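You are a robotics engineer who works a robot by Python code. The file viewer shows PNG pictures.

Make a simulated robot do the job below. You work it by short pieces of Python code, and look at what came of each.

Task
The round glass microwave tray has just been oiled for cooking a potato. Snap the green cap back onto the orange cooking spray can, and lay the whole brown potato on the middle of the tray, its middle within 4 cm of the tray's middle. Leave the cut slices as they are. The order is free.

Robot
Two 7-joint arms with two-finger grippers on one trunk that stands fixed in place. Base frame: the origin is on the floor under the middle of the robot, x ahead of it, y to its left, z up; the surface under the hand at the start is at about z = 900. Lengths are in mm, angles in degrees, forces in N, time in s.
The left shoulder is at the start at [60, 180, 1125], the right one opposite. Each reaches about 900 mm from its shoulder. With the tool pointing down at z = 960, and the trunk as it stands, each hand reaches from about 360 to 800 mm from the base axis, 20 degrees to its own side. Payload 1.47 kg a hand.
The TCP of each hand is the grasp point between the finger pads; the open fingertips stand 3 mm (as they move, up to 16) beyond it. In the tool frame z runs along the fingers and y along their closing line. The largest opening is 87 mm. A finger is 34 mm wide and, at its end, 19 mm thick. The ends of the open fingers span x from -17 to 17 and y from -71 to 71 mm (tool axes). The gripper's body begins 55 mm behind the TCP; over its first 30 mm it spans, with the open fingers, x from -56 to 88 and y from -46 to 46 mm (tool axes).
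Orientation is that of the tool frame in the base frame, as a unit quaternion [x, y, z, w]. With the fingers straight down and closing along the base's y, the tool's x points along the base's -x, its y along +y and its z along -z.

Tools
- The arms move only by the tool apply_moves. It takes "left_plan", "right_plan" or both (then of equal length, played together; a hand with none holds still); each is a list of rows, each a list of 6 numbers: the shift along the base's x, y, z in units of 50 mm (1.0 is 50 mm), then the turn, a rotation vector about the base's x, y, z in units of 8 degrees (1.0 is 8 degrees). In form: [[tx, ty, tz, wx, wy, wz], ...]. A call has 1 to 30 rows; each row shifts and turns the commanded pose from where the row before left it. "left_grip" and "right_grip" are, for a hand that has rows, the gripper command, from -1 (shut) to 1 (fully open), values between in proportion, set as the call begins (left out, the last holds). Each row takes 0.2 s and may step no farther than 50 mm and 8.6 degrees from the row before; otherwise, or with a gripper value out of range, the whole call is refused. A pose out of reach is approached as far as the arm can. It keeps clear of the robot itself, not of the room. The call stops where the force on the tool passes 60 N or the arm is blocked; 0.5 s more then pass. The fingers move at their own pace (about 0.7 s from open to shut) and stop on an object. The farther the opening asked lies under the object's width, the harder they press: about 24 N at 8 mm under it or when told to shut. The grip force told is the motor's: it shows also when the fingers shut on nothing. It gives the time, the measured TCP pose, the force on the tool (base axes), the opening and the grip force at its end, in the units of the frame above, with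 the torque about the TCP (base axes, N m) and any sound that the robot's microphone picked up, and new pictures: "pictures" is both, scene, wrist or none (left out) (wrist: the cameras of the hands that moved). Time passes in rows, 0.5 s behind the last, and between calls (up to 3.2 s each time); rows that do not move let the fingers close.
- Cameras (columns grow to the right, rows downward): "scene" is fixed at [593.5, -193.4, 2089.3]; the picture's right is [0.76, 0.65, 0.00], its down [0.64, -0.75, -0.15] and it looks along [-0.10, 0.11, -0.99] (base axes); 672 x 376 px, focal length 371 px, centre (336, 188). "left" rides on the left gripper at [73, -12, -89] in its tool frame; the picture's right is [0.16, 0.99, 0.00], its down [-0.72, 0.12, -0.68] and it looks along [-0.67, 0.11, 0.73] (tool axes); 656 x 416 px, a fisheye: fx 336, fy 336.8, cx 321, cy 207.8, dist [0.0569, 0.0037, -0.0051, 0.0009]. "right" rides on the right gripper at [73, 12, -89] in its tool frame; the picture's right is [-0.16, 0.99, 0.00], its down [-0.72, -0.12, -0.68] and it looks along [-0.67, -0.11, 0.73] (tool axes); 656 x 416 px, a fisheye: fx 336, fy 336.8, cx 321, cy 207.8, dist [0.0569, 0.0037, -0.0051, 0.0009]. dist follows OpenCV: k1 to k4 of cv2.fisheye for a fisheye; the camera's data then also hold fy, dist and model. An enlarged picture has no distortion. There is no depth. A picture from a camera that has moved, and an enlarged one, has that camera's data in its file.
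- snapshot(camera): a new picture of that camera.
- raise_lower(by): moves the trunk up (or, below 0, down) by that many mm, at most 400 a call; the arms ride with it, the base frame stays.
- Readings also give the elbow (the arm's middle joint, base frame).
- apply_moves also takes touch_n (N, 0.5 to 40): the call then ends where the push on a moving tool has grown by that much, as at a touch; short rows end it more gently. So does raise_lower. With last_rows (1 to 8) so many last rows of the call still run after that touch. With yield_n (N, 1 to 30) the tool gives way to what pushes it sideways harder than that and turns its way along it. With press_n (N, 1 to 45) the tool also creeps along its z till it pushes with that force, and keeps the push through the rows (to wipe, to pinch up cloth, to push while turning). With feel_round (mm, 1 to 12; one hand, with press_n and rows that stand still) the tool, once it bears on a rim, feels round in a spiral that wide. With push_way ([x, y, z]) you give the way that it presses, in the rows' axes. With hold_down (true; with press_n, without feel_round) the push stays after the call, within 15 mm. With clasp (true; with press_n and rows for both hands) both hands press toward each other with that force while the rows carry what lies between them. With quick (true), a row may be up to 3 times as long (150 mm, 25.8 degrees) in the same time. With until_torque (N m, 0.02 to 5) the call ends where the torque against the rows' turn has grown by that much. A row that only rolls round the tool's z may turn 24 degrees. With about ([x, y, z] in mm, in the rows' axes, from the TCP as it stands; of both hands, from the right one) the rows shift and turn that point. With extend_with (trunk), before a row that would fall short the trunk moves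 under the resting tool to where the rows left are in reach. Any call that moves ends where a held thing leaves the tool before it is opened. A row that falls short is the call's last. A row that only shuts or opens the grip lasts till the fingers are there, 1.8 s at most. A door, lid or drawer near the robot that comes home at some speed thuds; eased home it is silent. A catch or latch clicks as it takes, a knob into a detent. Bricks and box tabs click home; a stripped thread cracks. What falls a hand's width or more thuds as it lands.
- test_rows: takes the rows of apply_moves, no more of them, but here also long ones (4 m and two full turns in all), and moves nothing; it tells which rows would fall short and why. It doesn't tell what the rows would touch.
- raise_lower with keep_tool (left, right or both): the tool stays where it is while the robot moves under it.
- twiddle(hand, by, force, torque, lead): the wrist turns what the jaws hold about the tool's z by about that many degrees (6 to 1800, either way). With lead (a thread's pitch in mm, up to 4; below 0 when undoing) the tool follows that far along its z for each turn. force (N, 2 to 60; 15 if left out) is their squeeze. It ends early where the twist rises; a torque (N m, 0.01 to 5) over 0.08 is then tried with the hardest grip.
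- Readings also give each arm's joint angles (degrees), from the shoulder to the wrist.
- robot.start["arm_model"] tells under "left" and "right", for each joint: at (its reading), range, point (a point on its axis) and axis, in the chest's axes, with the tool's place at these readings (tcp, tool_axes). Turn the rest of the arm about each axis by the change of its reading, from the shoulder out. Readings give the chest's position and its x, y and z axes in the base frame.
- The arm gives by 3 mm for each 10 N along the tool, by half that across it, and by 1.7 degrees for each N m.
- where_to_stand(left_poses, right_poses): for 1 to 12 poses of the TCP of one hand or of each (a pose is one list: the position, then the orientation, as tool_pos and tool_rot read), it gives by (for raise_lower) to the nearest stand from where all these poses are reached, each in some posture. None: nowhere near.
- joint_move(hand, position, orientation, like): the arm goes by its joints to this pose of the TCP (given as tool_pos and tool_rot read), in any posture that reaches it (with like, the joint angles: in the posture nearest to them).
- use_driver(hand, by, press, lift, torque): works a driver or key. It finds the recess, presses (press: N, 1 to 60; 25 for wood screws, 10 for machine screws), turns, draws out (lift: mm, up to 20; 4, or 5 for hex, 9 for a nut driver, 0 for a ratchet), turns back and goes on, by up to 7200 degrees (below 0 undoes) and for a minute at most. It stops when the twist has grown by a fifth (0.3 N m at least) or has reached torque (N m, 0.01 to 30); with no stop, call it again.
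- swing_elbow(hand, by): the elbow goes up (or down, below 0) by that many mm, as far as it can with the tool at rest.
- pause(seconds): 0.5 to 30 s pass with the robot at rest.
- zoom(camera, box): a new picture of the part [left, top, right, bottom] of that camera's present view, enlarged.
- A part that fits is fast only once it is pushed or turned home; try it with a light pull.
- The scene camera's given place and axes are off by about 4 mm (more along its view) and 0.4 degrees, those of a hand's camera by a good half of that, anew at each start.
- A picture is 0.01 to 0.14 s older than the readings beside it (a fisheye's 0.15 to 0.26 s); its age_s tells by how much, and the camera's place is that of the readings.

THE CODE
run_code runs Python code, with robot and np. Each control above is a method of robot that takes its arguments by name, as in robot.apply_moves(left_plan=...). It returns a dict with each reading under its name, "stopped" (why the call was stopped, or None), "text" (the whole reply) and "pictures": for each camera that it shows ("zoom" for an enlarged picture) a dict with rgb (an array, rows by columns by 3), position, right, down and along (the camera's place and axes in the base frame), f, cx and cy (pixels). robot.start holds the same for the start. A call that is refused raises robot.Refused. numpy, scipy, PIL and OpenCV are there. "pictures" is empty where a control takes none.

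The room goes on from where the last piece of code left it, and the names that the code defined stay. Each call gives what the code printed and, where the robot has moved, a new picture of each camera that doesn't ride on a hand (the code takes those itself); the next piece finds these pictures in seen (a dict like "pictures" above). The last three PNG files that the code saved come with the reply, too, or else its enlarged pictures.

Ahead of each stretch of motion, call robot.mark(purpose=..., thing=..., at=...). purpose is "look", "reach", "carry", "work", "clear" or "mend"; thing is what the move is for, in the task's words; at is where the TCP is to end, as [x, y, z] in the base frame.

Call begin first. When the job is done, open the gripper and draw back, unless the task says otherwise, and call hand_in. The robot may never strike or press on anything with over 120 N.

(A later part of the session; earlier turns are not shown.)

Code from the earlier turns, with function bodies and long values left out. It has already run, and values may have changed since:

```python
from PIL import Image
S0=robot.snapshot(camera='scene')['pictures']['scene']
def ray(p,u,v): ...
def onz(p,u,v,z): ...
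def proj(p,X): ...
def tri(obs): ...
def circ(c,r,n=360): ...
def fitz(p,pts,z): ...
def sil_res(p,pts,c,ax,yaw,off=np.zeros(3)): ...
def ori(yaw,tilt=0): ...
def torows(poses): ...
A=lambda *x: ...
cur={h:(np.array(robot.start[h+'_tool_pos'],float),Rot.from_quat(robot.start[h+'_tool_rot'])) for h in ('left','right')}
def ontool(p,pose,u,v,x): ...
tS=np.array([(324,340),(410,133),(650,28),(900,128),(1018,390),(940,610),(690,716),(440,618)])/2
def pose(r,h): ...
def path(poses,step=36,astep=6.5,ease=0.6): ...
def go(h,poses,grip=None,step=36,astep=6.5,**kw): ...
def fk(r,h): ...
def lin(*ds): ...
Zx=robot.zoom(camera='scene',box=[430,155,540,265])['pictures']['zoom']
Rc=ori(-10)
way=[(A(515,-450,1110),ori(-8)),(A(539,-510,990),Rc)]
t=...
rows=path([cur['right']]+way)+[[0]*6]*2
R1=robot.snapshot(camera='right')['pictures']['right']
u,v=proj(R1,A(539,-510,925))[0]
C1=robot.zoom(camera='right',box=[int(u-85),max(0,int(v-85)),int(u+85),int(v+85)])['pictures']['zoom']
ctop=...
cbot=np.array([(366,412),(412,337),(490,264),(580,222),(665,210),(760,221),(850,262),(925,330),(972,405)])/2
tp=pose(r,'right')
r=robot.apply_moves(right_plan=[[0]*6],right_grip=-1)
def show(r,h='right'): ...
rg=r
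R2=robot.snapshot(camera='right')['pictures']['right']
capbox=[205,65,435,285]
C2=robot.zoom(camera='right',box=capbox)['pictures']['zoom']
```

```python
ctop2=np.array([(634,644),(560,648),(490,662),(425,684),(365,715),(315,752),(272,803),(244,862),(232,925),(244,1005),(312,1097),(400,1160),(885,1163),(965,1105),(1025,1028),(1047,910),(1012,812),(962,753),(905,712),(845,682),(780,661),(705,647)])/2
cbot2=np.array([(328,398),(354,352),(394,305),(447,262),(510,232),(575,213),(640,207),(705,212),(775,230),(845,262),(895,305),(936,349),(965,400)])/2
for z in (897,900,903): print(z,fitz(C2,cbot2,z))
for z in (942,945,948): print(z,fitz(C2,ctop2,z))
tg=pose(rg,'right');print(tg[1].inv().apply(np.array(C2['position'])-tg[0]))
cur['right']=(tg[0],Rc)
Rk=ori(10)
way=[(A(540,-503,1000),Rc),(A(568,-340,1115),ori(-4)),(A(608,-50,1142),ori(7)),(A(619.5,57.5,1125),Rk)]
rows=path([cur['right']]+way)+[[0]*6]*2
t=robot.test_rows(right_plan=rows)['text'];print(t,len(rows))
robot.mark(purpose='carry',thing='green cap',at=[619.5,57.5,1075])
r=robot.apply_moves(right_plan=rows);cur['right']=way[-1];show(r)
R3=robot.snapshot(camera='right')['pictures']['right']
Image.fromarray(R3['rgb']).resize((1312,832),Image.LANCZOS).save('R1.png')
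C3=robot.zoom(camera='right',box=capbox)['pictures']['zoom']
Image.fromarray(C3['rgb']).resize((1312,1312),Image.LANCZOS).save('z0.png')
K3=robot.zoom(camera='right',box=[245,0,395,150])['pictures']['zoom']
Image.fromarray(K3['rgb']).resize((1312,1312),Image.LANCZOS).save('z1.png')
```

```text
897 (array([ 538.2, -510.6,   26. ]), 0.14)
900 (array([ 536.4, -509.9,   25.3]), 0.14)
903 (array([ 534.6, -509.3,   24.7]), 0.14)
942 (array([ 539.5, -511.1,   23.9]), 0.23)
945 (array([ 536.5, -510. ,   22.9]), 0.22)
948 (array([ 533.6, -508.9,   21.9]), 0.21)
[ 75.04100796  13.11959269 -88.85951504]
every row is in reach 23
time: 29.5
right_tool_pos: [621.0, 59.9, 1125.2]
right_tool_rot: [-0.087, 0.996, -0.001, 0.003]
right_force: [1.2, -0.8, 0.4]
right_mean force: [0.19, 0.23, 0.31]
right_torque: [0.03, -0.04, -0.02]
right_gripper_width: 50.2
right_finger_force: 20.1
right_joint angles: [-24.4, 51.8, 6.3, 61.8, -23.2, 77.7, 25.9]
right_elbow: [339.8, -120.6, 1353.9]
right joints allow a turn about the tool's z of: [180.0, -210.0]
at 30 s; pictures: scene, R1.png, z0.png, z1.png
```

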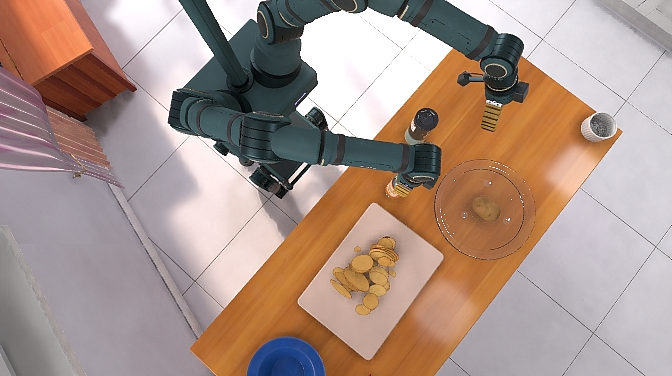

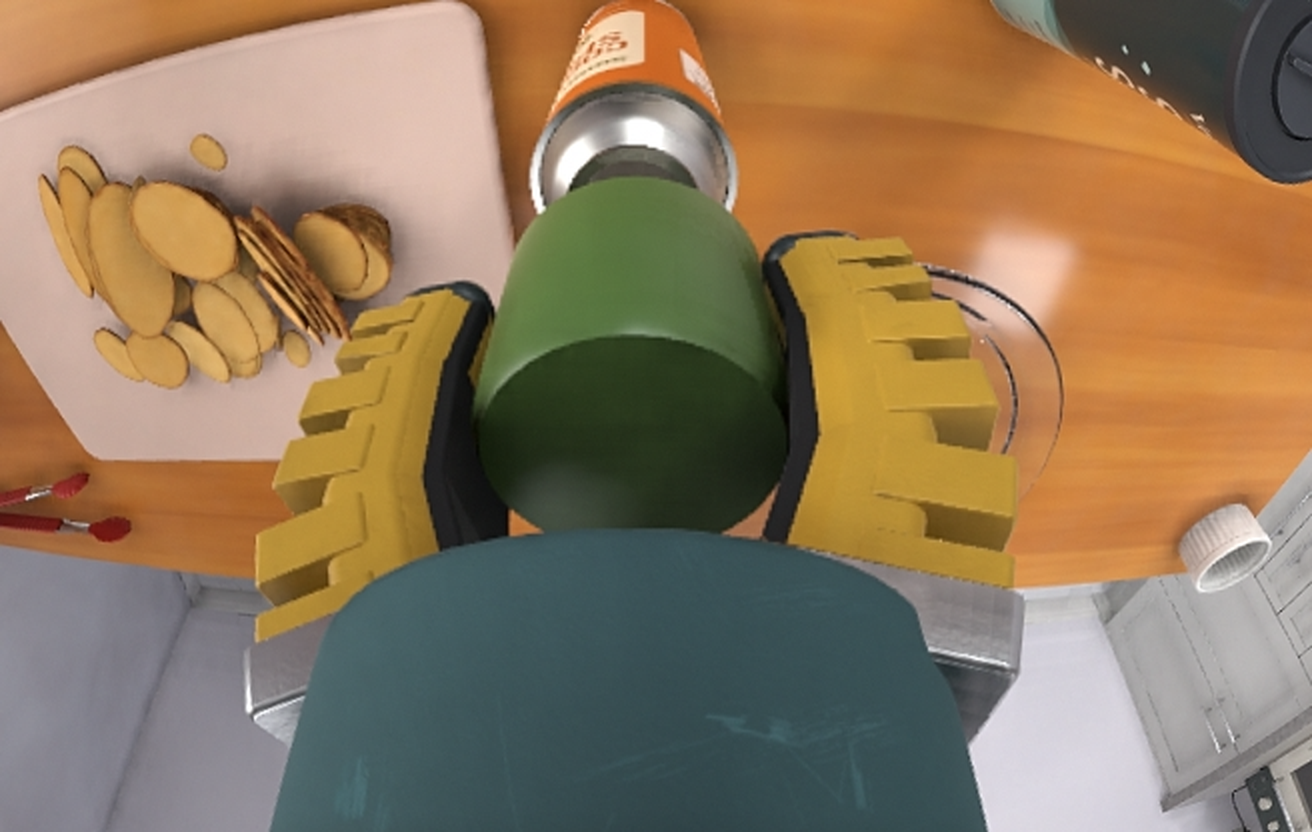

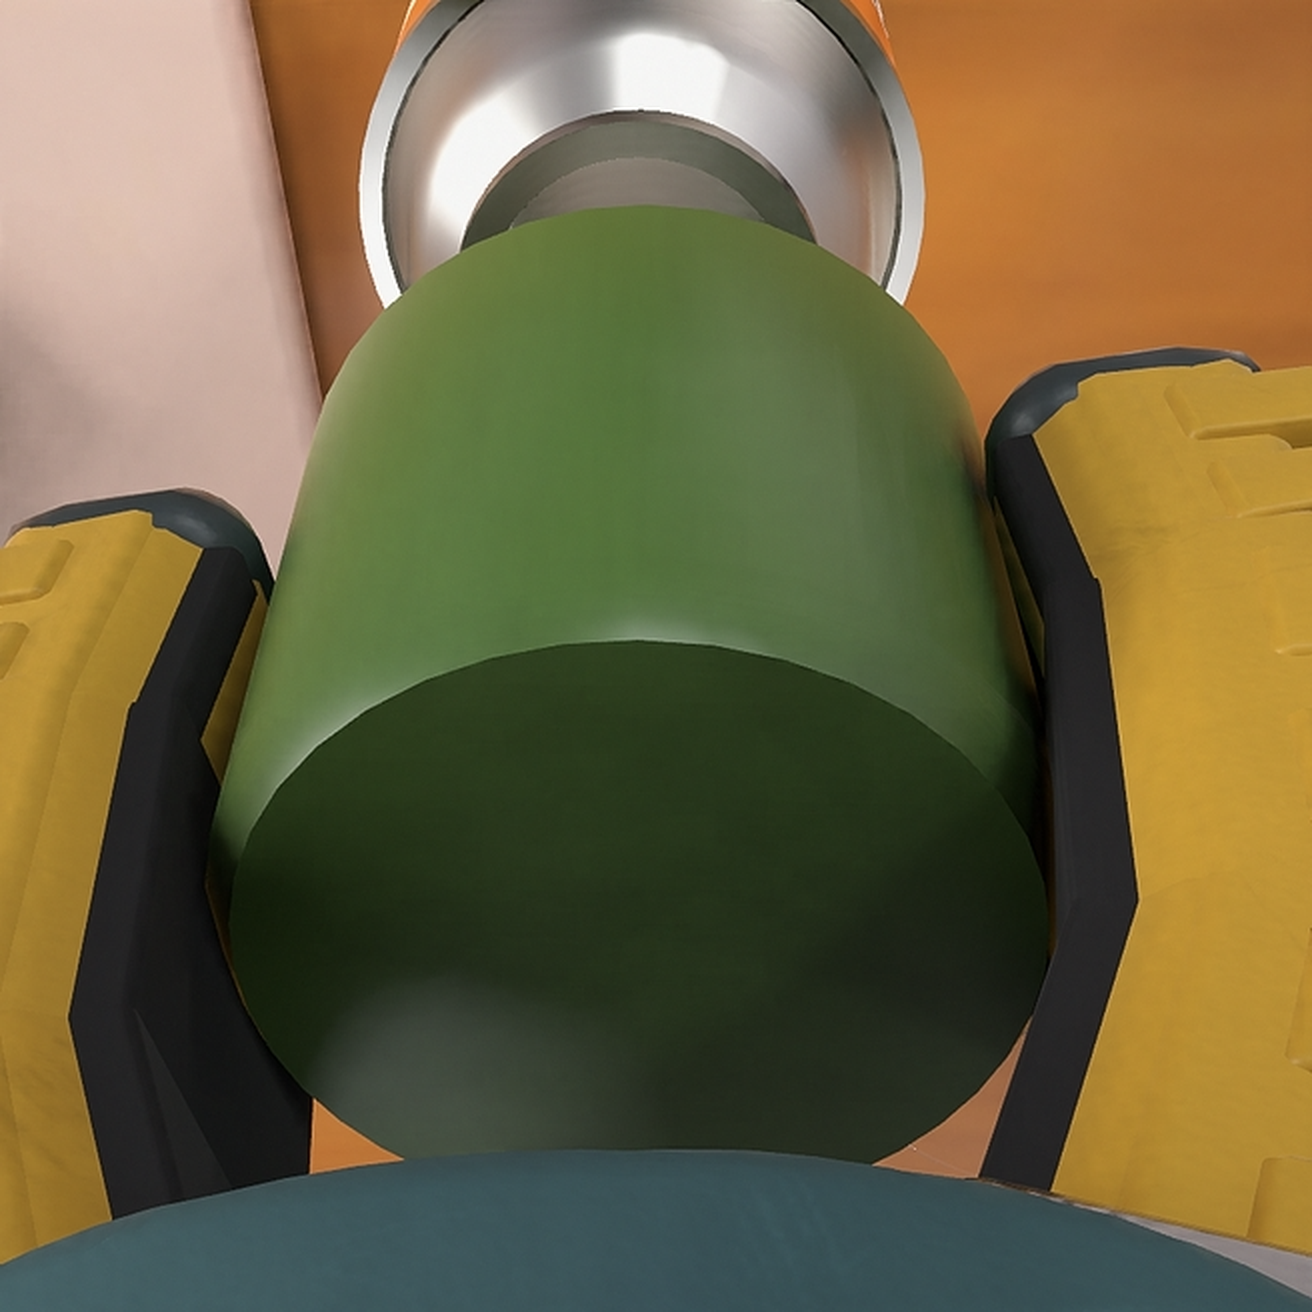

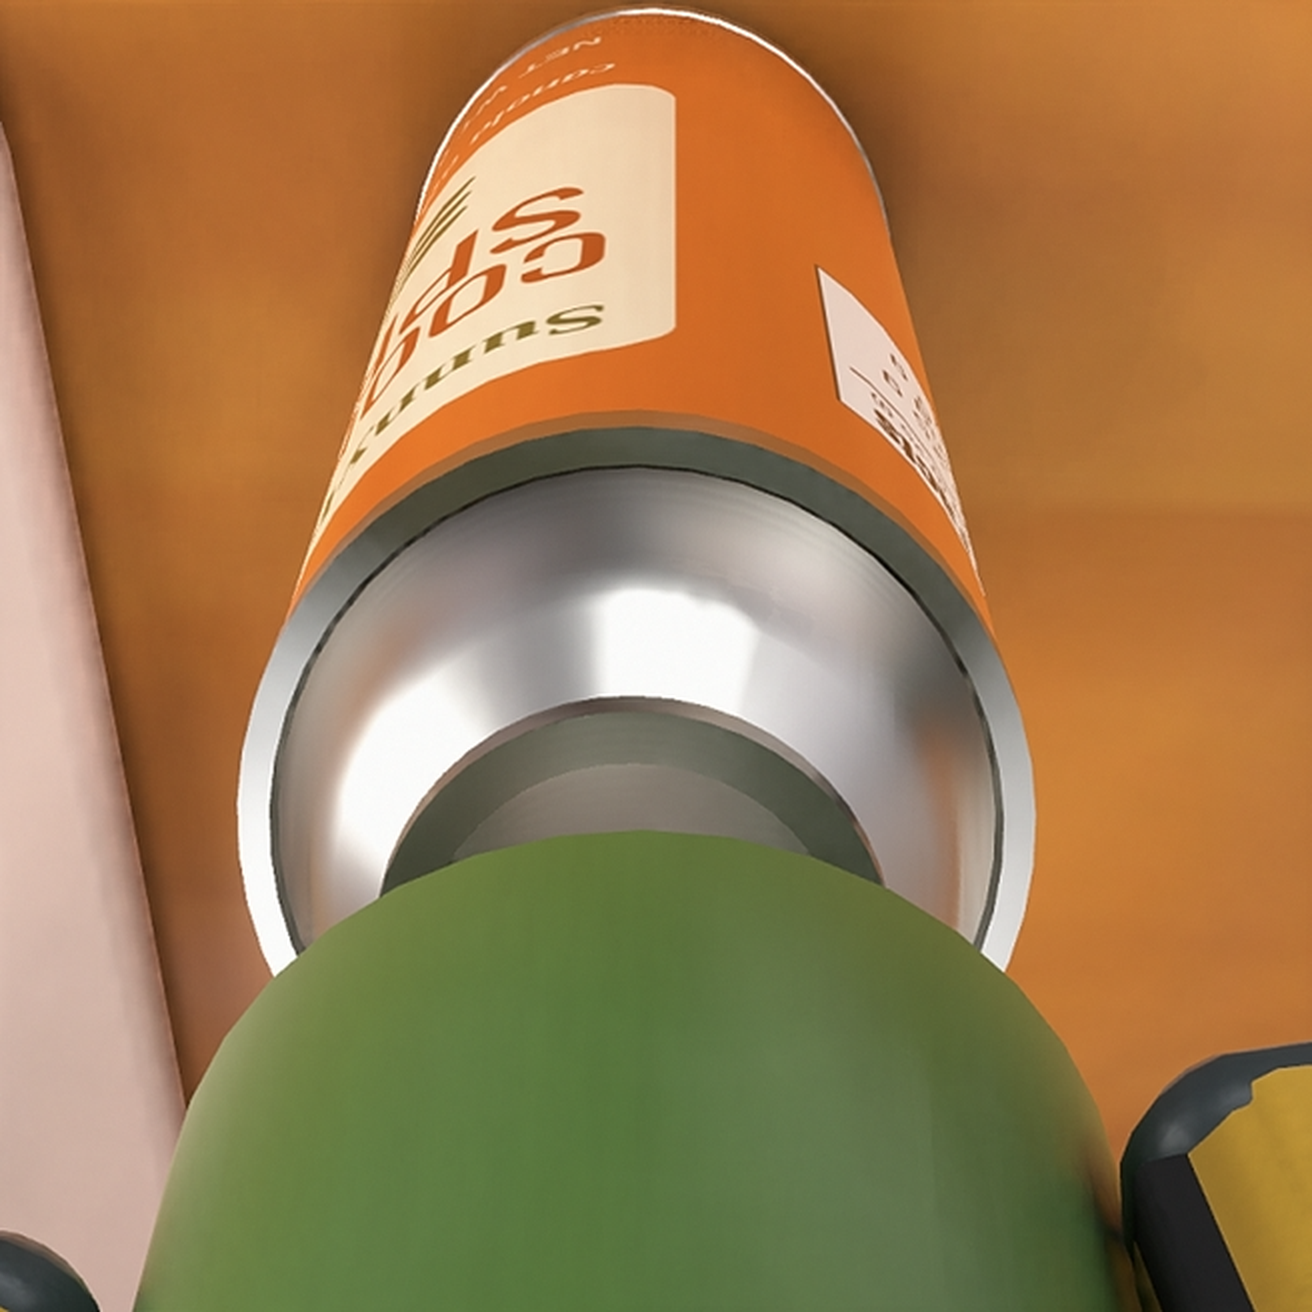

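```python
rim=np.array([(275,977),(247,897),(238,810),(247,722),(275,643),(325,565),(388,510),(465,463),(550,436),(638,425),(725,437),(810,467),(885,515),(948,577),(995,650),(1025,730),(1036,818),(1027,900),(1005,970)])/2
base=np.array([(420,213),(440,150),(480,88),(540,38),(600,13),(655,6),(715,15),(770,42),(830,98),(868,160),(888,225)])/2
cb3=np.array([(190,1105),(226,1038),(278,974),(385,893),(455,861),(550,838),(643,830),(740,838),(835,862),(920,908),(1003,970),(1058,1035),(1097,1105)])/2
for z in (894,897,900,903): print('base',z,fitz(K3,base,z))
for z in (1045,1048,1051,1054): print('rim',z,fitz(K3,rim,z))
for z in (1096,1098,1100,1102): print('cap bottom',z,fitz(K3,cb3,z))
for z in (1141,1143,1145,1147): print('cap top',z,fitz(C3,ctop2+[-0.5,-1],z))
tk=pose(r,'right');print(tk[0],tk[1].inv().apply(np.array(K3['position'])-tk[0]))
for p in (C1,C2,K3):print(p['along'],p['down'],p['right'])
```

```text
base 894 (array([618.7,  59.8,  27.4]), 0.12)
base 897 (array([618. ,  59.8,  27.2]), 0.12)
base 900 (array([617.4,  59.8,  26.9]), 0.11)
base 903 (array([616.7,  59.8,  26.7]), 0.11)
rim 1045 (array([619.6,  59.4,  27.9]), 0.17)
rim 1048 (array([618.2,  59.4,  27.4]), 0.17)
rim 1051 (array([616.9,  59.4,  27. ]), 0.17)
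rim 1054 (array([615.6,  59.5,  26.5]), 0.17)
cap bottom 1096 (array([622.7,  60.4,  26.8]), 0.11)
cap bottom 1098 (array([621.4,  60.4,  26.4]), 0.11)
cap bottom 1100 (array([620.1,  60.4,  25.9]), 0.11)
cap bottom 1102 (array([618.8,  60.4,  25.5]), 0.11)
cap top 1141 (array([625. ,  60.3,  25. ]), 0.29)
cap top 1143 (array([622.8,  60.3,  24.3]), 0.29)
cap top 1145 (array([620.7,  60.3,  23.7]), 0.28)
cap top 1147 (array([618.5,  60.3,  23. ]), 0.27)
[ 621.    59.9 1125.2] [ 73.64885379  13.33854161 -90.26283645]
[ 0.6402 -0.2175 -0.7368] [ 0.6973 -0.2379  0.6761] [3.223e-01 9.466e-01 6.000e-04]
[ 0.6402 -0.219  -0.7363] [ 0.6969 -0.2375  0.6767] [ 3.231e-01  9.463e-01 -6.000e-04]
[ 0.6827  0.0106 -0.7307] [0.7305 0.0137 0.6827] [-0.0173  0.9999 -0.0016]
at 30 s; pictures: none, as the robot has not moved
```

```python
rows=lin((-1.5,-0.5,-6),(-1.3,-0.5,-12),(0,0,-12),(0,0,-8),(0,0,-4),(0,0,0),(0,0,0))
r=robot.apply_moves(right_plan=rows);show(r)
K4=robot.zoom(camera='right',box=[235,30,405,200])['pictures']['zoom']
Image.fromarray(K4['rgb']).resize((1312,1312),Image.LANCZOS).save('z1.png')
Zx=robot.zoom(camera='scene',box=[370,150,430,210])['pictures']['zoom']
Image.fromarray(Zx['rgb']).resize((1344,752),Image.LANCZOS).save('z0.png')
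```

```text
time: 31.0
right_tool_pos: [618.0, 58.8, 1083.4]
right_tool_rot: [-0.087, 0.996, -0.001, 0.003]
right_force: [0.8, -0.1, -0.6]
right_mean force: [-0.04, 0.36, -0.3]
right_torque: [0.02, -0.01, 0.02]
right_gripper_width: 50.2
right_finger_force: 20.0
right_joint angles: [-23.3, 52.4, 5.6, 67.5, -23.7, 71.2, 26.9]
right_elbow: [341.4, -124.8, 1352.3]
right joints allow a turn about the tool's z of: [180.0, -210.0]
at 31 s; pictures: scene, z1.png, z0.png
```

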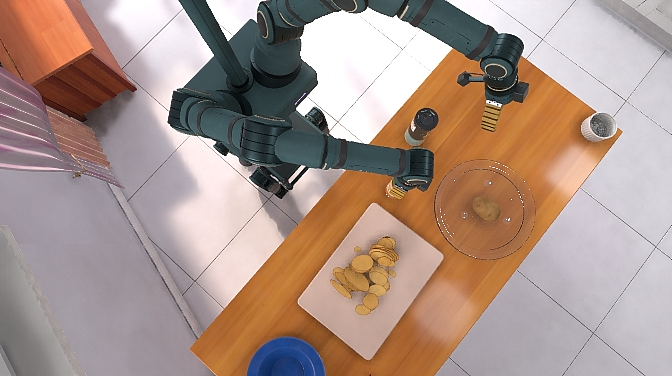

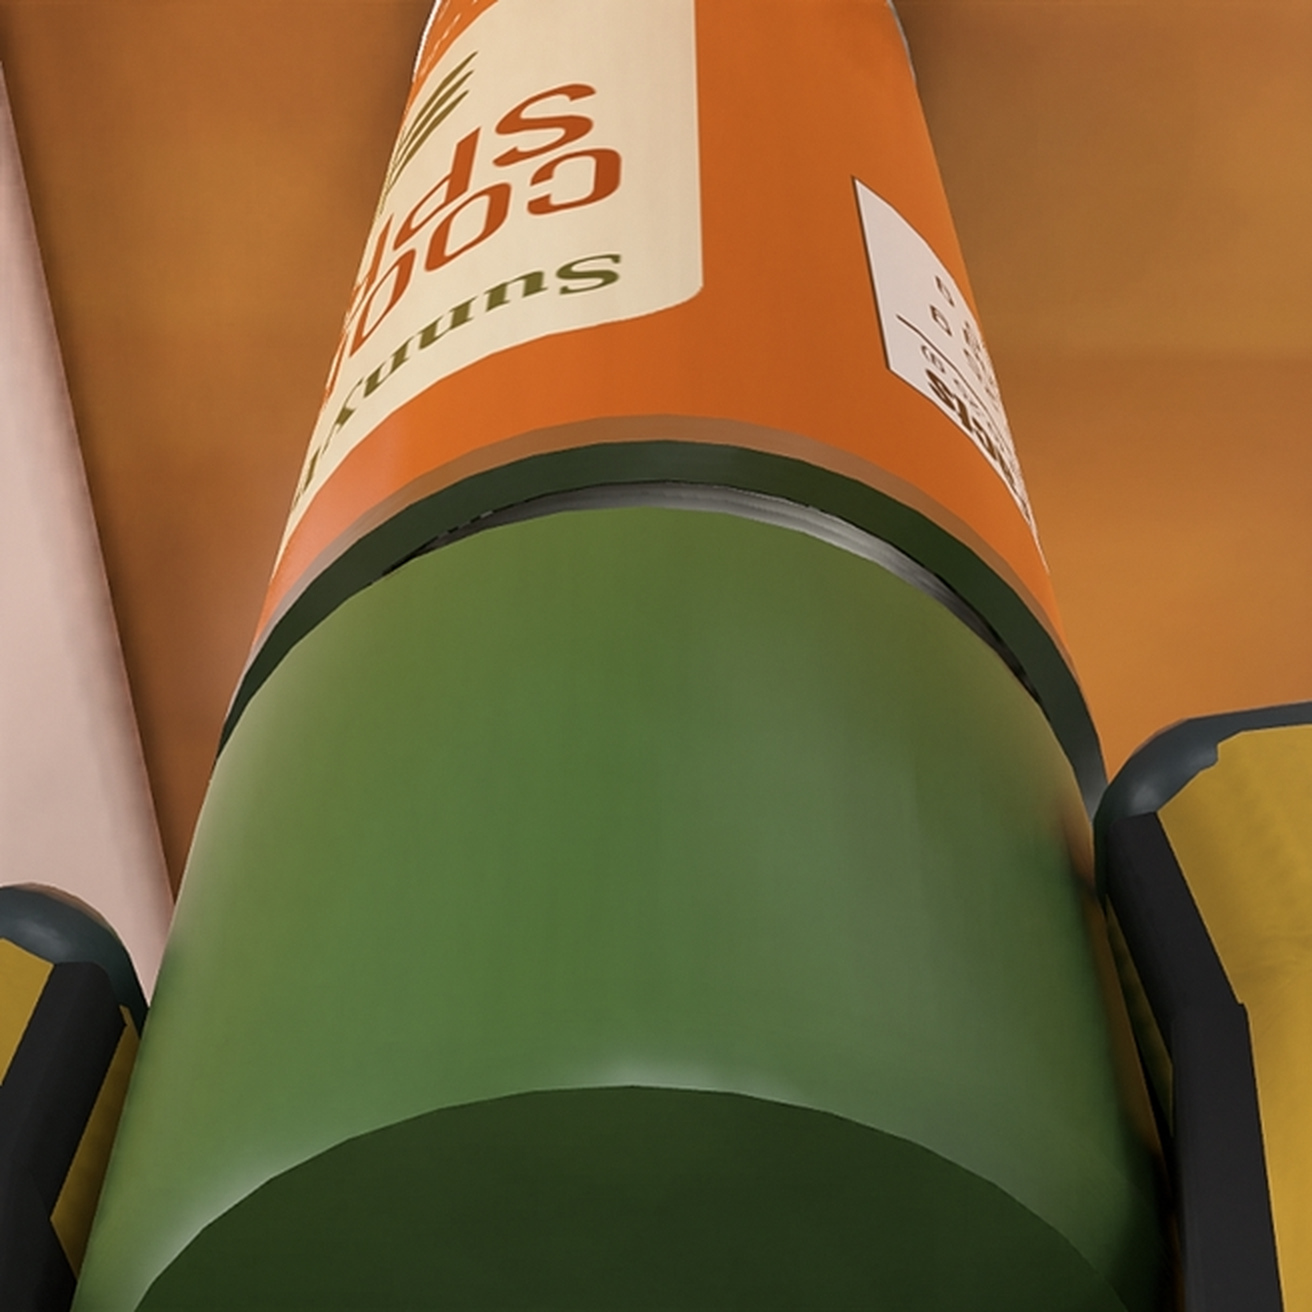

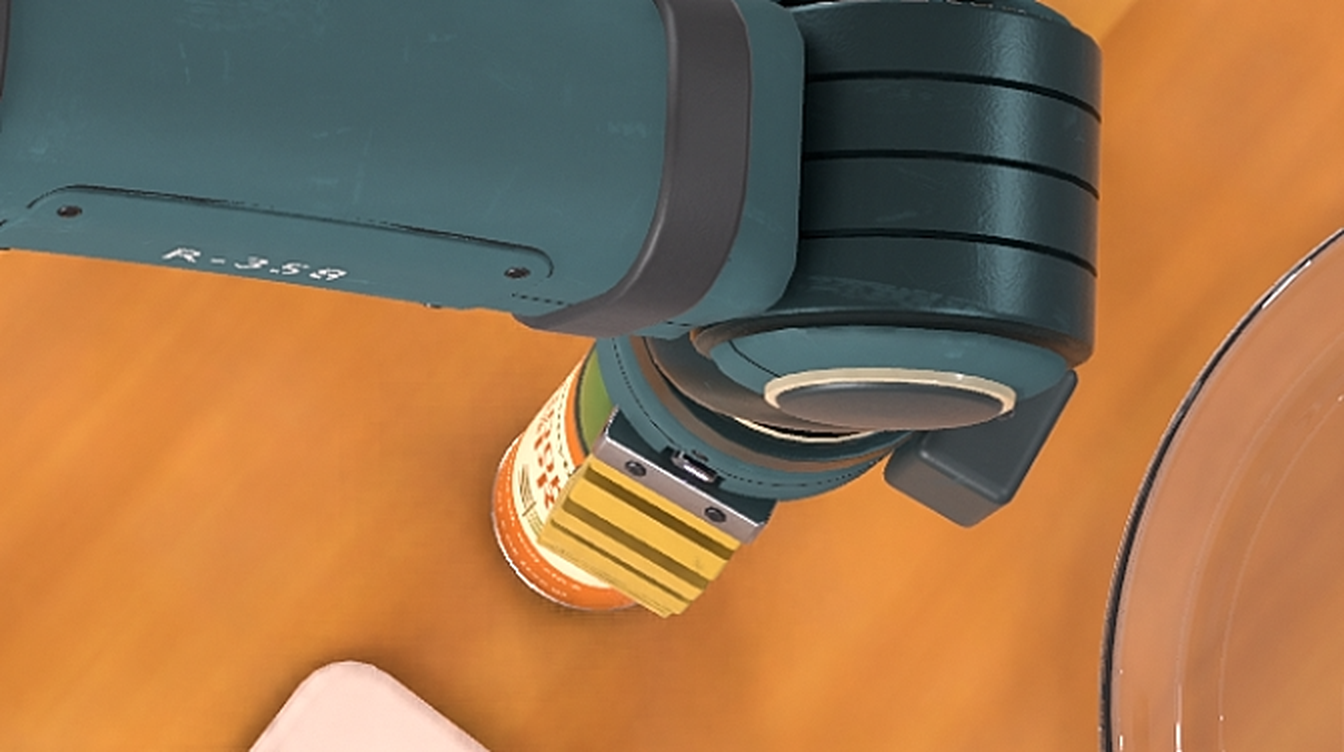

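```python
rim4=np.array([(222,738),(258,657),(316,584),(388,524),(472,478),(565,449),(660,439),(755,449),(848,477),(935,524),(1005,585),(1062,660),(1098,742)])/2
cb4=np.array([(210,772),(245,710),(295,646),(345,600),(400,566),(470,537),(560,513),(645,505),(735,513),(825,536),(910,580),(985,640),(1040,705),(1075,772)])/2
for z in (1048,1051,1054): print('rim',z,fitz(K4,rim4,z))
for z in (1056,1058,1060): print('cap bottom',z,fitz(K4,cb4,z))
print(K4['position'],K3['position'])
```

```text
rim 1048 (array([617.7,  57.3,  27.1]), 0.13)
rim 1051 (array([615.9,  57.3,  26.4]), 0.13)
rim 1054 (array([614. ,  57.3,  25.8]), 0.12)
cap bottom 1056 (array([616.9,  56.4,  26.2]), 0.13)
cap bottom 1058 (array([615.6,  56.4,  25.7]), 0.13)
cap bottom 1060 (array([614.3,  56.4,  25.3]), 0.12)
[ 542.    56.8 1171.6] [ 545.6   60.4 1215. ]
at 31 s; pictures: none, as the robot has not moved
```

```python
rows=lin((0.6,0.8,-3),(0,0,-3),*[(0,0,-1.5)]*7)
r=robot.apply_moves(right_plan=rows,touch_n=4);show(r)
K5=robot.zoom(camera='right',box=[235,30,405,200])['pictures']['zoom']
Image.fromarray(K5['rgb']).resize((1312,1312),Image.LANCZOS).save('z1.png')
```

```text
time: 32.4
right_tool_pos: [617.7, 59.6, 1076.4]
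right_tool_rot: [-0.087, 0.996, -0.001, 0.003]
right_force: [1.2, 1.3, 0.7]
right_torque: [0.0, 0.02, -0.01]
right_gripper_width: 50.2
right_finger_force: 20.3
right_joint angles: [-23.2, 52.8, 5.4, 67.8, -23.7, 70.7, 27.0]
right_elbow: [347.8, -126.0, 1347.4]
right joints allow a turn about the tool's z of: [180.0, -210.0]
stopped in row 4 (right hand): the force on the tool changed by as much as was asked; the commanded pose now lies on the row's line, as far along as the tool got
at 32 s; pictures: scene, z1.png
```

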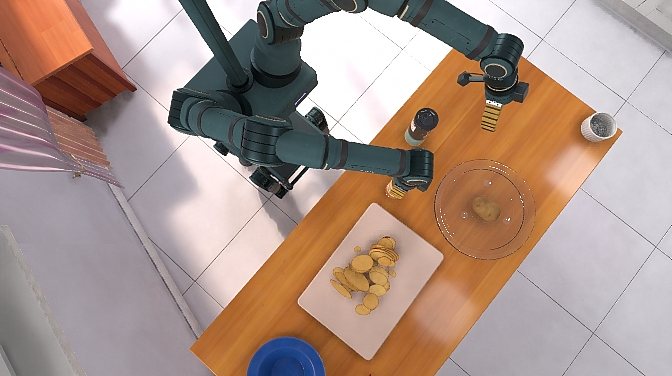

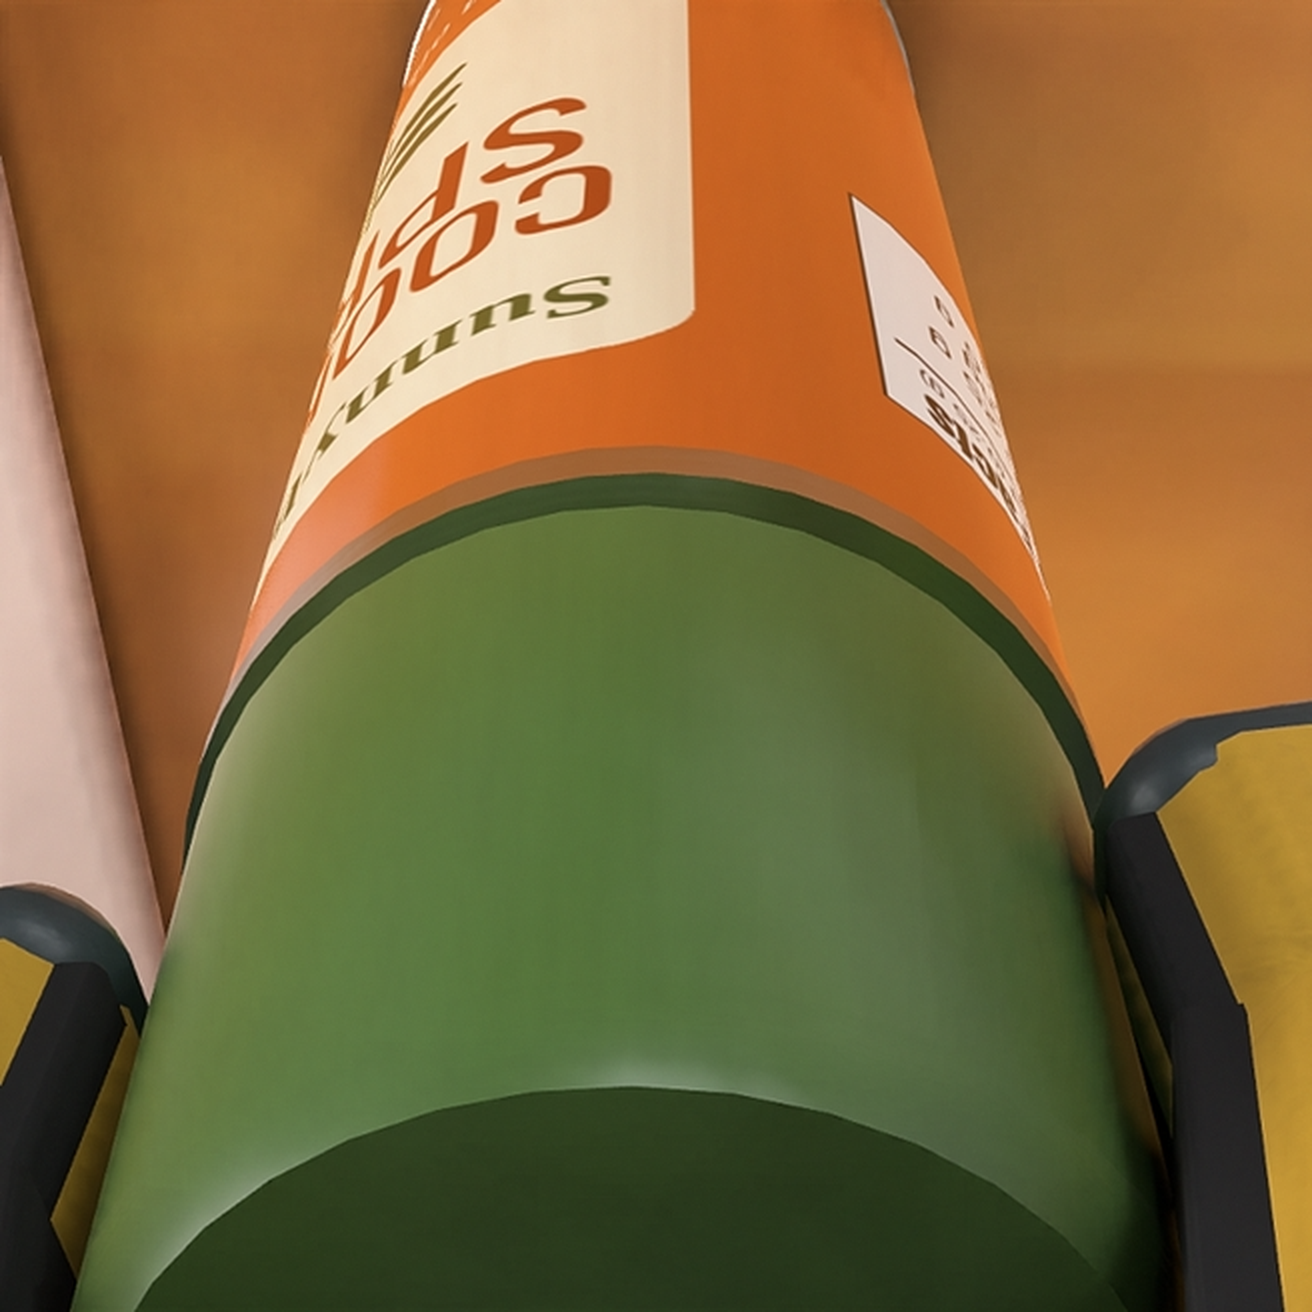

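```python
robot.mark(purpose='work',thing='green cap',at=[617.7,59.6,1073])
r=robot.apply_moves(right_plan=[[0]*6]*5,press_n=32);show(r)
K6=robot.zoom(camera='right',box=[235,30,405,200])['pictures']['zoom']
Image.fromarray(K6['rgb']).resize((1312,1312),Image.LANCZOS).save('z1.png')
```

```text
time: 33.8
right_tool_pos: [619.5, 58.7, 1070.5]
right_tool_rot: [-0.089, 0.996, 0.001, 0.006]
right_force: [-1.5, -1.7, 22.6]
right_mean force: [0.01, -0.6, 17.44]
right_torque: [-0.04, 0.06, 0.1]
right_gripper_width: 51.6
right_finger_force: 21.8
right_joint angles: [-23.0, 53.2, 5.3, 68.4, -23.9, 69.0, 26.9]
right_elbow: [349.4, -125.2, 1345.5]
right joints allow a turn about the tool's z of: [190.0, -220.0]
heard: snap
at 34 s; pictures: scene, z1.png
```

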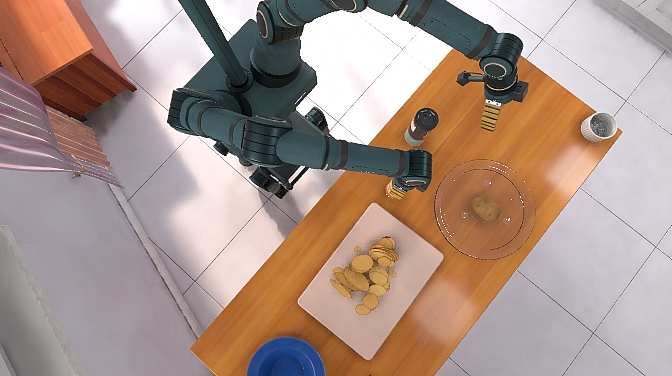

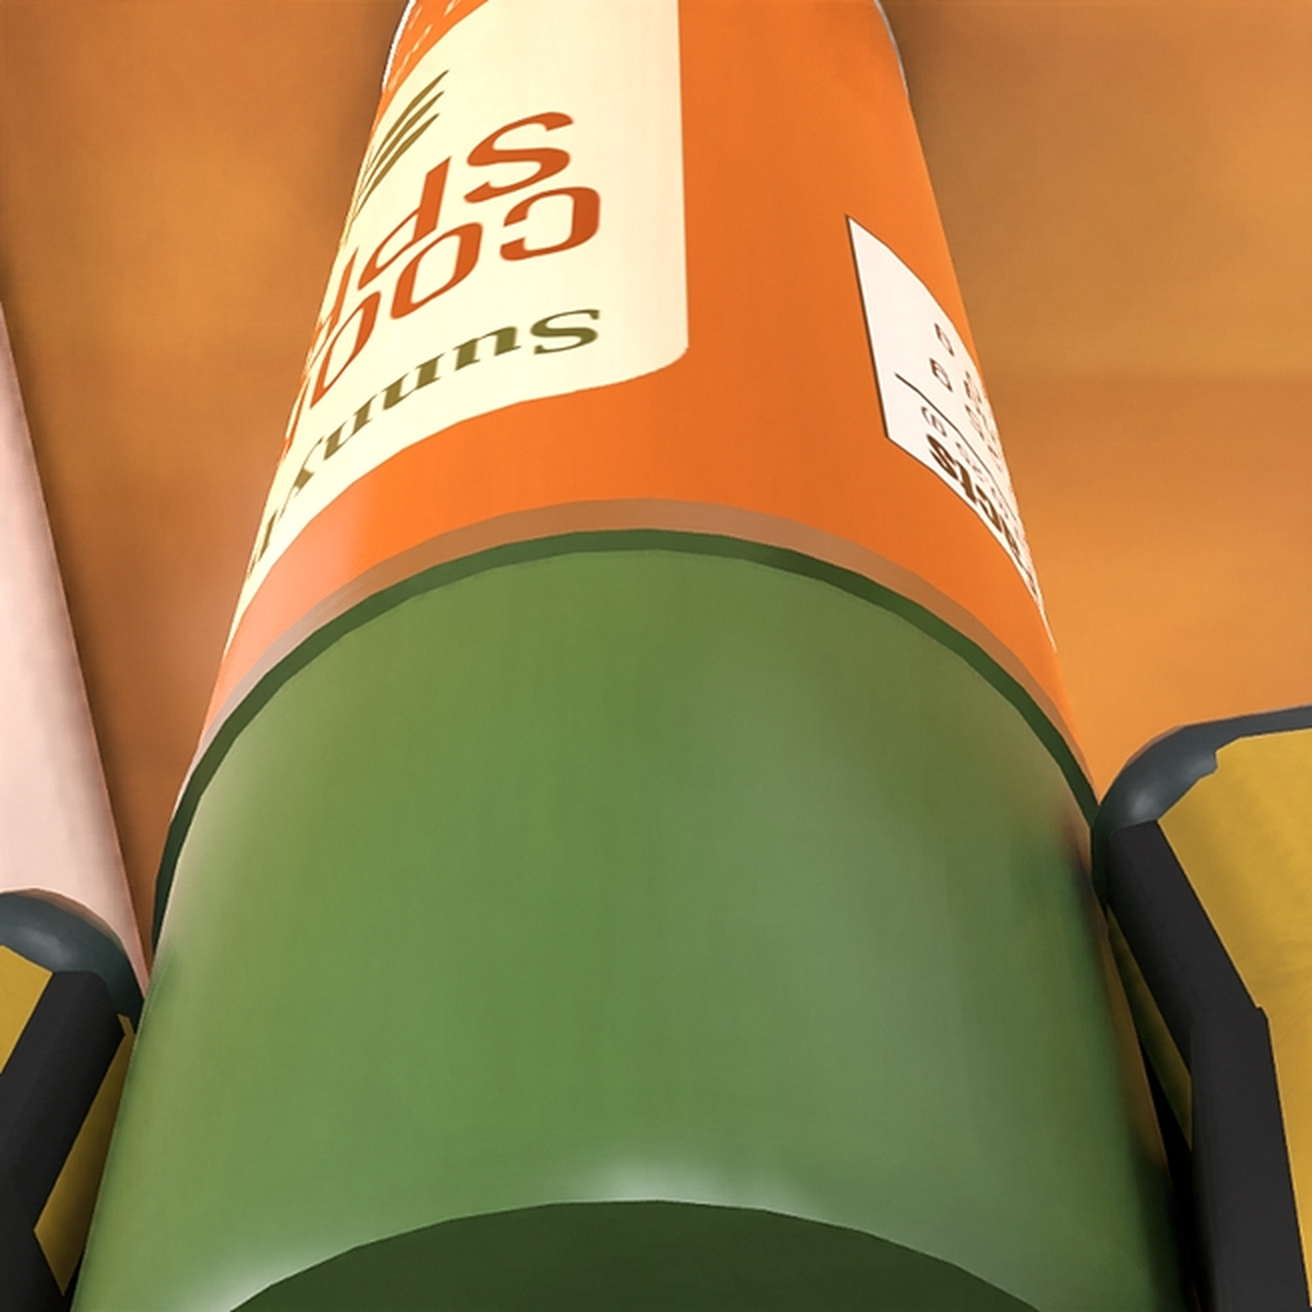

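```python
robot.mark(purpose='work',thing='green cap',at=[618,59,1077])
r=robot.apply_moves(right_plan=lin((0,0,4),(0,0,4),(0,0,4),(0,0,0),(0,0,0),(0,0,0)));show(r)
K7=robot.zoom(camera='right',box=[215,0,425,210])['pictures']['zoom']
Image.fromarray(K7['rgb']).resize((1312,1312),Image.LANCZOS).save('z1.png')
```

```text
time: 35.1
right_tool_pos: [620.0, 58.4, 1070.7]
right_tool_rot: [-0.087, 0.996, 0.002, 0.003]
right_force: [-0.7, 0.9, 2.1]
right_mean force: [-0.25, 0.84, 2.47]
right_torque: [0.13, -0.08, 0.02]
right_gripper_width: 51.2
right_finger_force: 21.7
right_joint angles: [-23.0, 53.2, 5.3, 68.4, -23.7, 69.3, 27.0]
right_elbow: [348.1, -128.3, 1346.8]
right joints allow a turn about the tool's z of: [190.0, -220.0]
at 35 s; pictures: scene, z1.png
```

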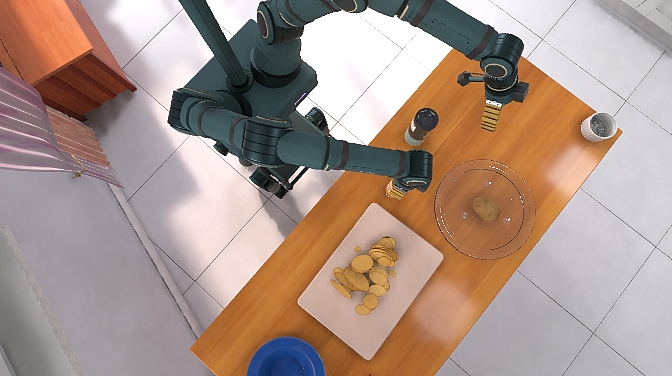

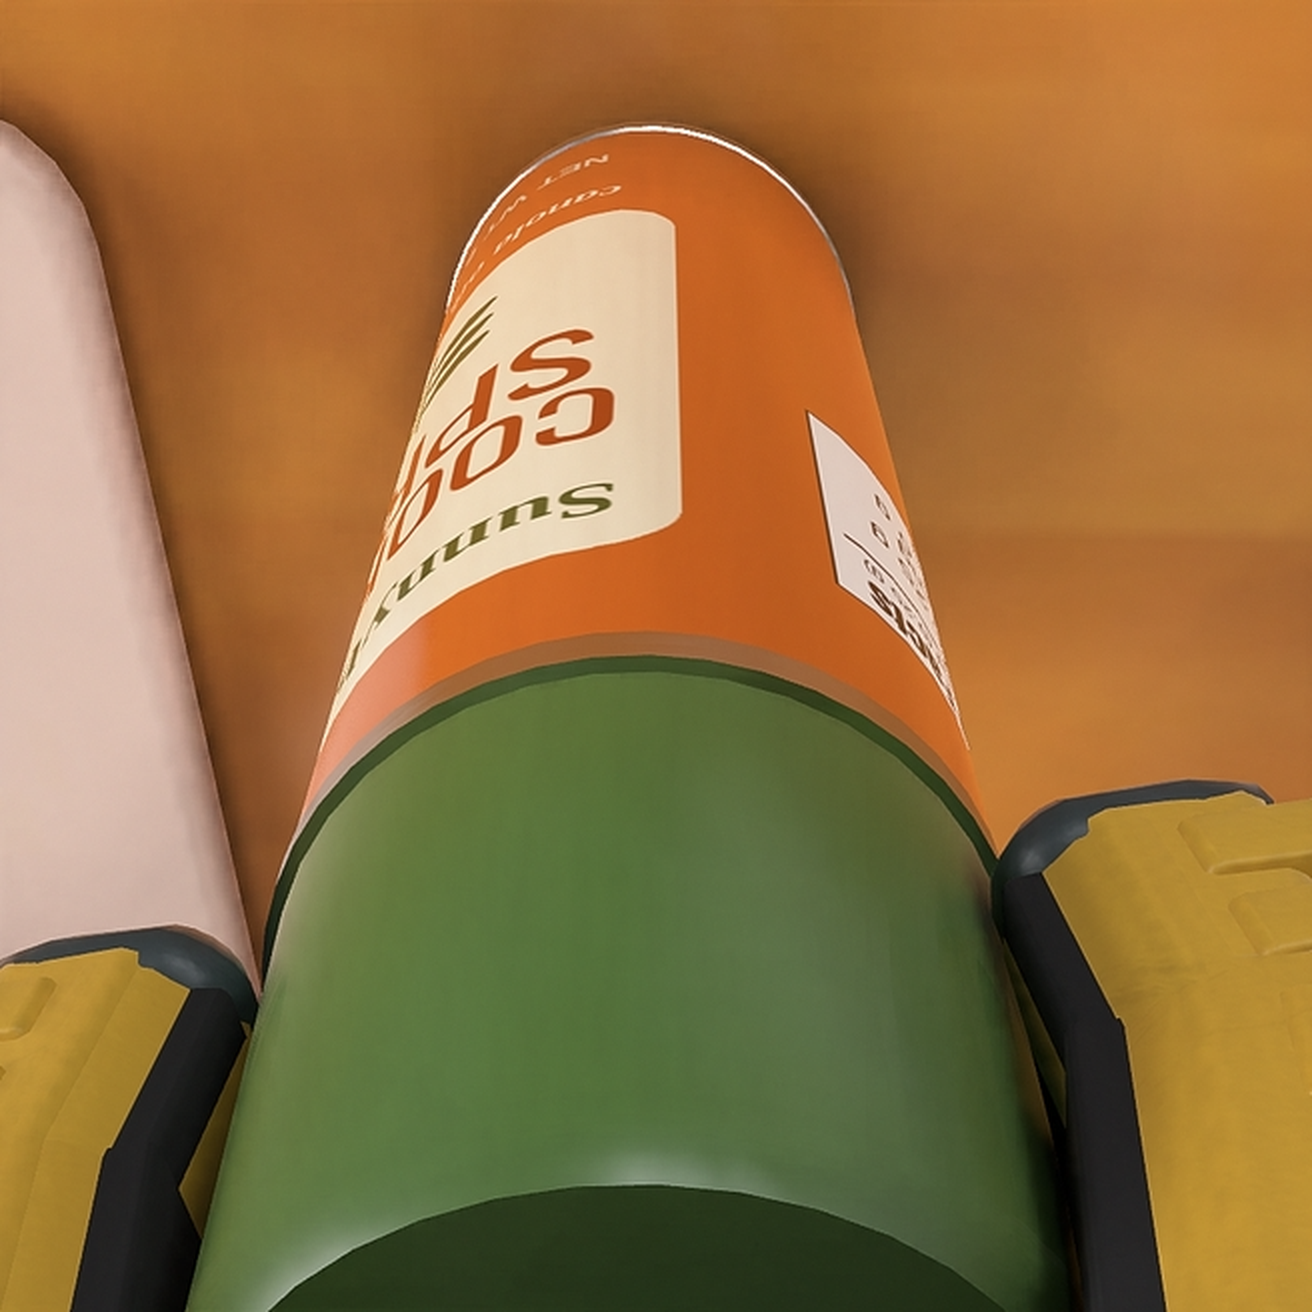

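```python
r=robot.apply_moves(right_plan=lin((0,0,3.5),(0,0,3.5),(0,0,0),(0,0,0),(0,0,0)));show(r)
K8=robot.zoom(camera='right',box=[215,0,425,210])['pictures']['zoom']
Image.fromarray(K8['rgb']).resize((1312,1312),Image.LANCZOS).save('z1.png')
```

```text
time: 36.2
right_tool_pos: [618.7, 59.6, 1073.2]
right_tool_rot: [-0.087, 0.996, -0.001, 0.001]
right_force: [0.2, 0.2, -2.5]
right_mean force: [0.02, 0.42, -2.12]
right_torque: [0.0, -0.02, -0.03]
right_gripper_width: 51.2
right_finger_force: 21.8
right_joint angles: [-23.2, 53.0, 5.2, 67.8, -23.6, 70.3, 26.9]
right_elbow: [347.3, -127.2, 1346.1]
right joints allow a turn about the tool's z of: [190.0, -220.0]
at 36 s; pictures: scene, z1.png
```

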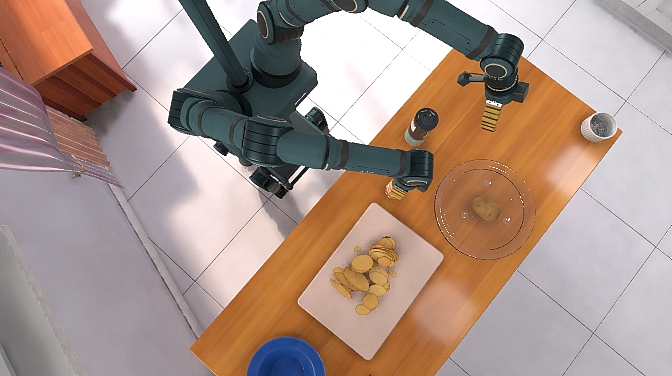

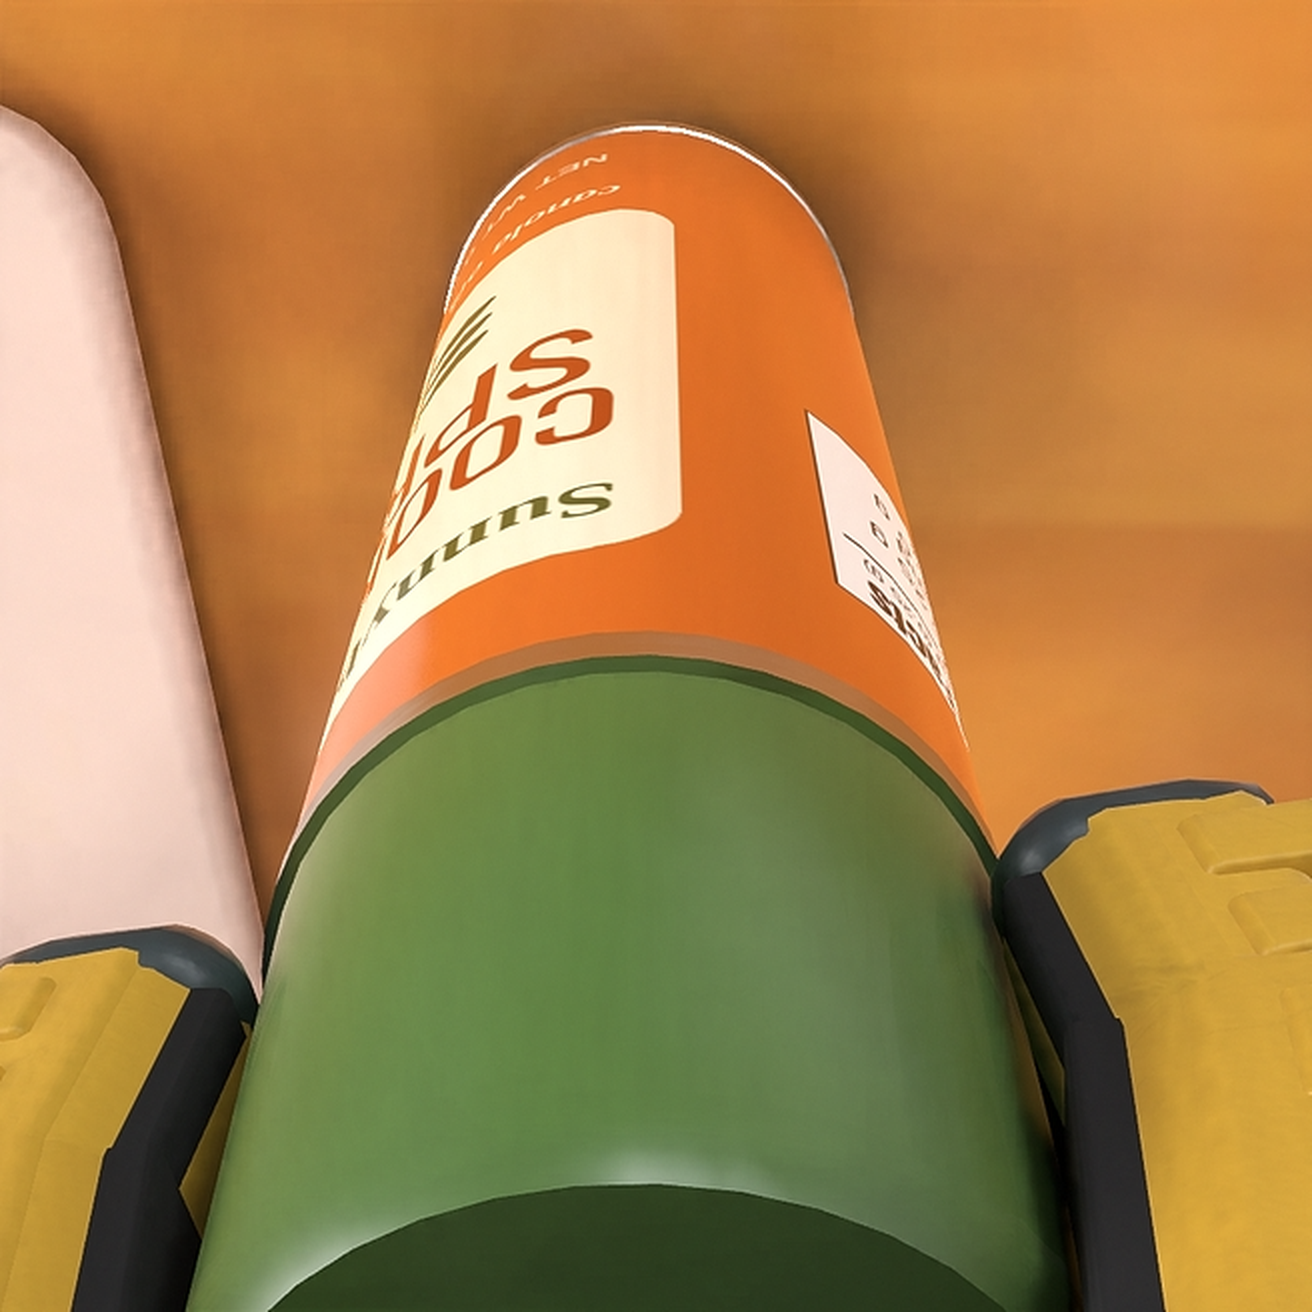

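```python
robot.mark(purpose='carry',thing='orange cooking spray can',at=[618.7,59.6,1070.5])
r=robot.apply_moves(right_plan=lin(*[(0,0,-2)]*5),touch_n=3);show(r)
if r['stopped'] and r['right_tool_pos'][2]<1072.3:
    robot.mark(purpose='clear',thing='green cap',at=[545,-130,1200])
    r=robot.apply_moves(right_plan=[[0]*6],right_grip=1);print(r['right_gripper_width'])
    p0=pose(r,'right')[0]
    rows=path([(p0,Rk),(p0+A(0,0,70),Rk),(A(600,10,1180),ori(7)),(A(545,-130,1200),ori(0))])
    r=robot.apply_moves(right_plan=rows);show(r)
    for i,b in enumerate(([370,100,450,210],[430,155,540,265],[295,200,445,365])):
        Zx=robot.zoom(camera='scene',box=b)['pictures']['zoom']
        Image.fromarray(Zx['rgb']).resize((1344,752),Image.LANCZOS).save(f'z{i}.png')
```

```text
time: 37.8
right_tool_pos: [617.2, 59.0, 1069.1]
right_tool_rot: [-0.087, 0.996, -0.001, 0.001]
right_force: [-0.1, -0.1, 0.4]
right_torque: [0.03, -0.02, -0.01]
right_gripper_width: 50.7
right_finger_force: 22.1
right_joint angles: [-23.1, 53.1, 5.1, 68.5, -23.7, 69.5, 27.1]
right_elbow: [347.3, -128.0, 1344.7]
right joints allow a turn about the tool's z of: [190.0, -220.0]
stopped in row 5 (right hand): the force on the tool changed by as much as was asked; the commanded pose now lies on the row's line, as far along as the tool got
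86.9
time: 41.2
right_tool_pos: [543.7, -131.7, 1199.3]
right_tool_rot: [0.0, 1.0, 0.001, 0.0]
right_force: [-0.6, 0.8, -0.9]
right_torque: [-0.01, -0.01, 0.01]
right_gripper_width: 86.9
right_finger_force: 0.0
right_joint angles: [-14.6, 23.0, 1.4, 88.6, -20.5, 75.1, 22.5]
right_elbow: [231.3, -246.2, 1444.2]
right joints allow a turn about the tool's z of: [160.0, -210.0]
at 41 s; pictures: scene, z0.png, z1.png, z2.png
```

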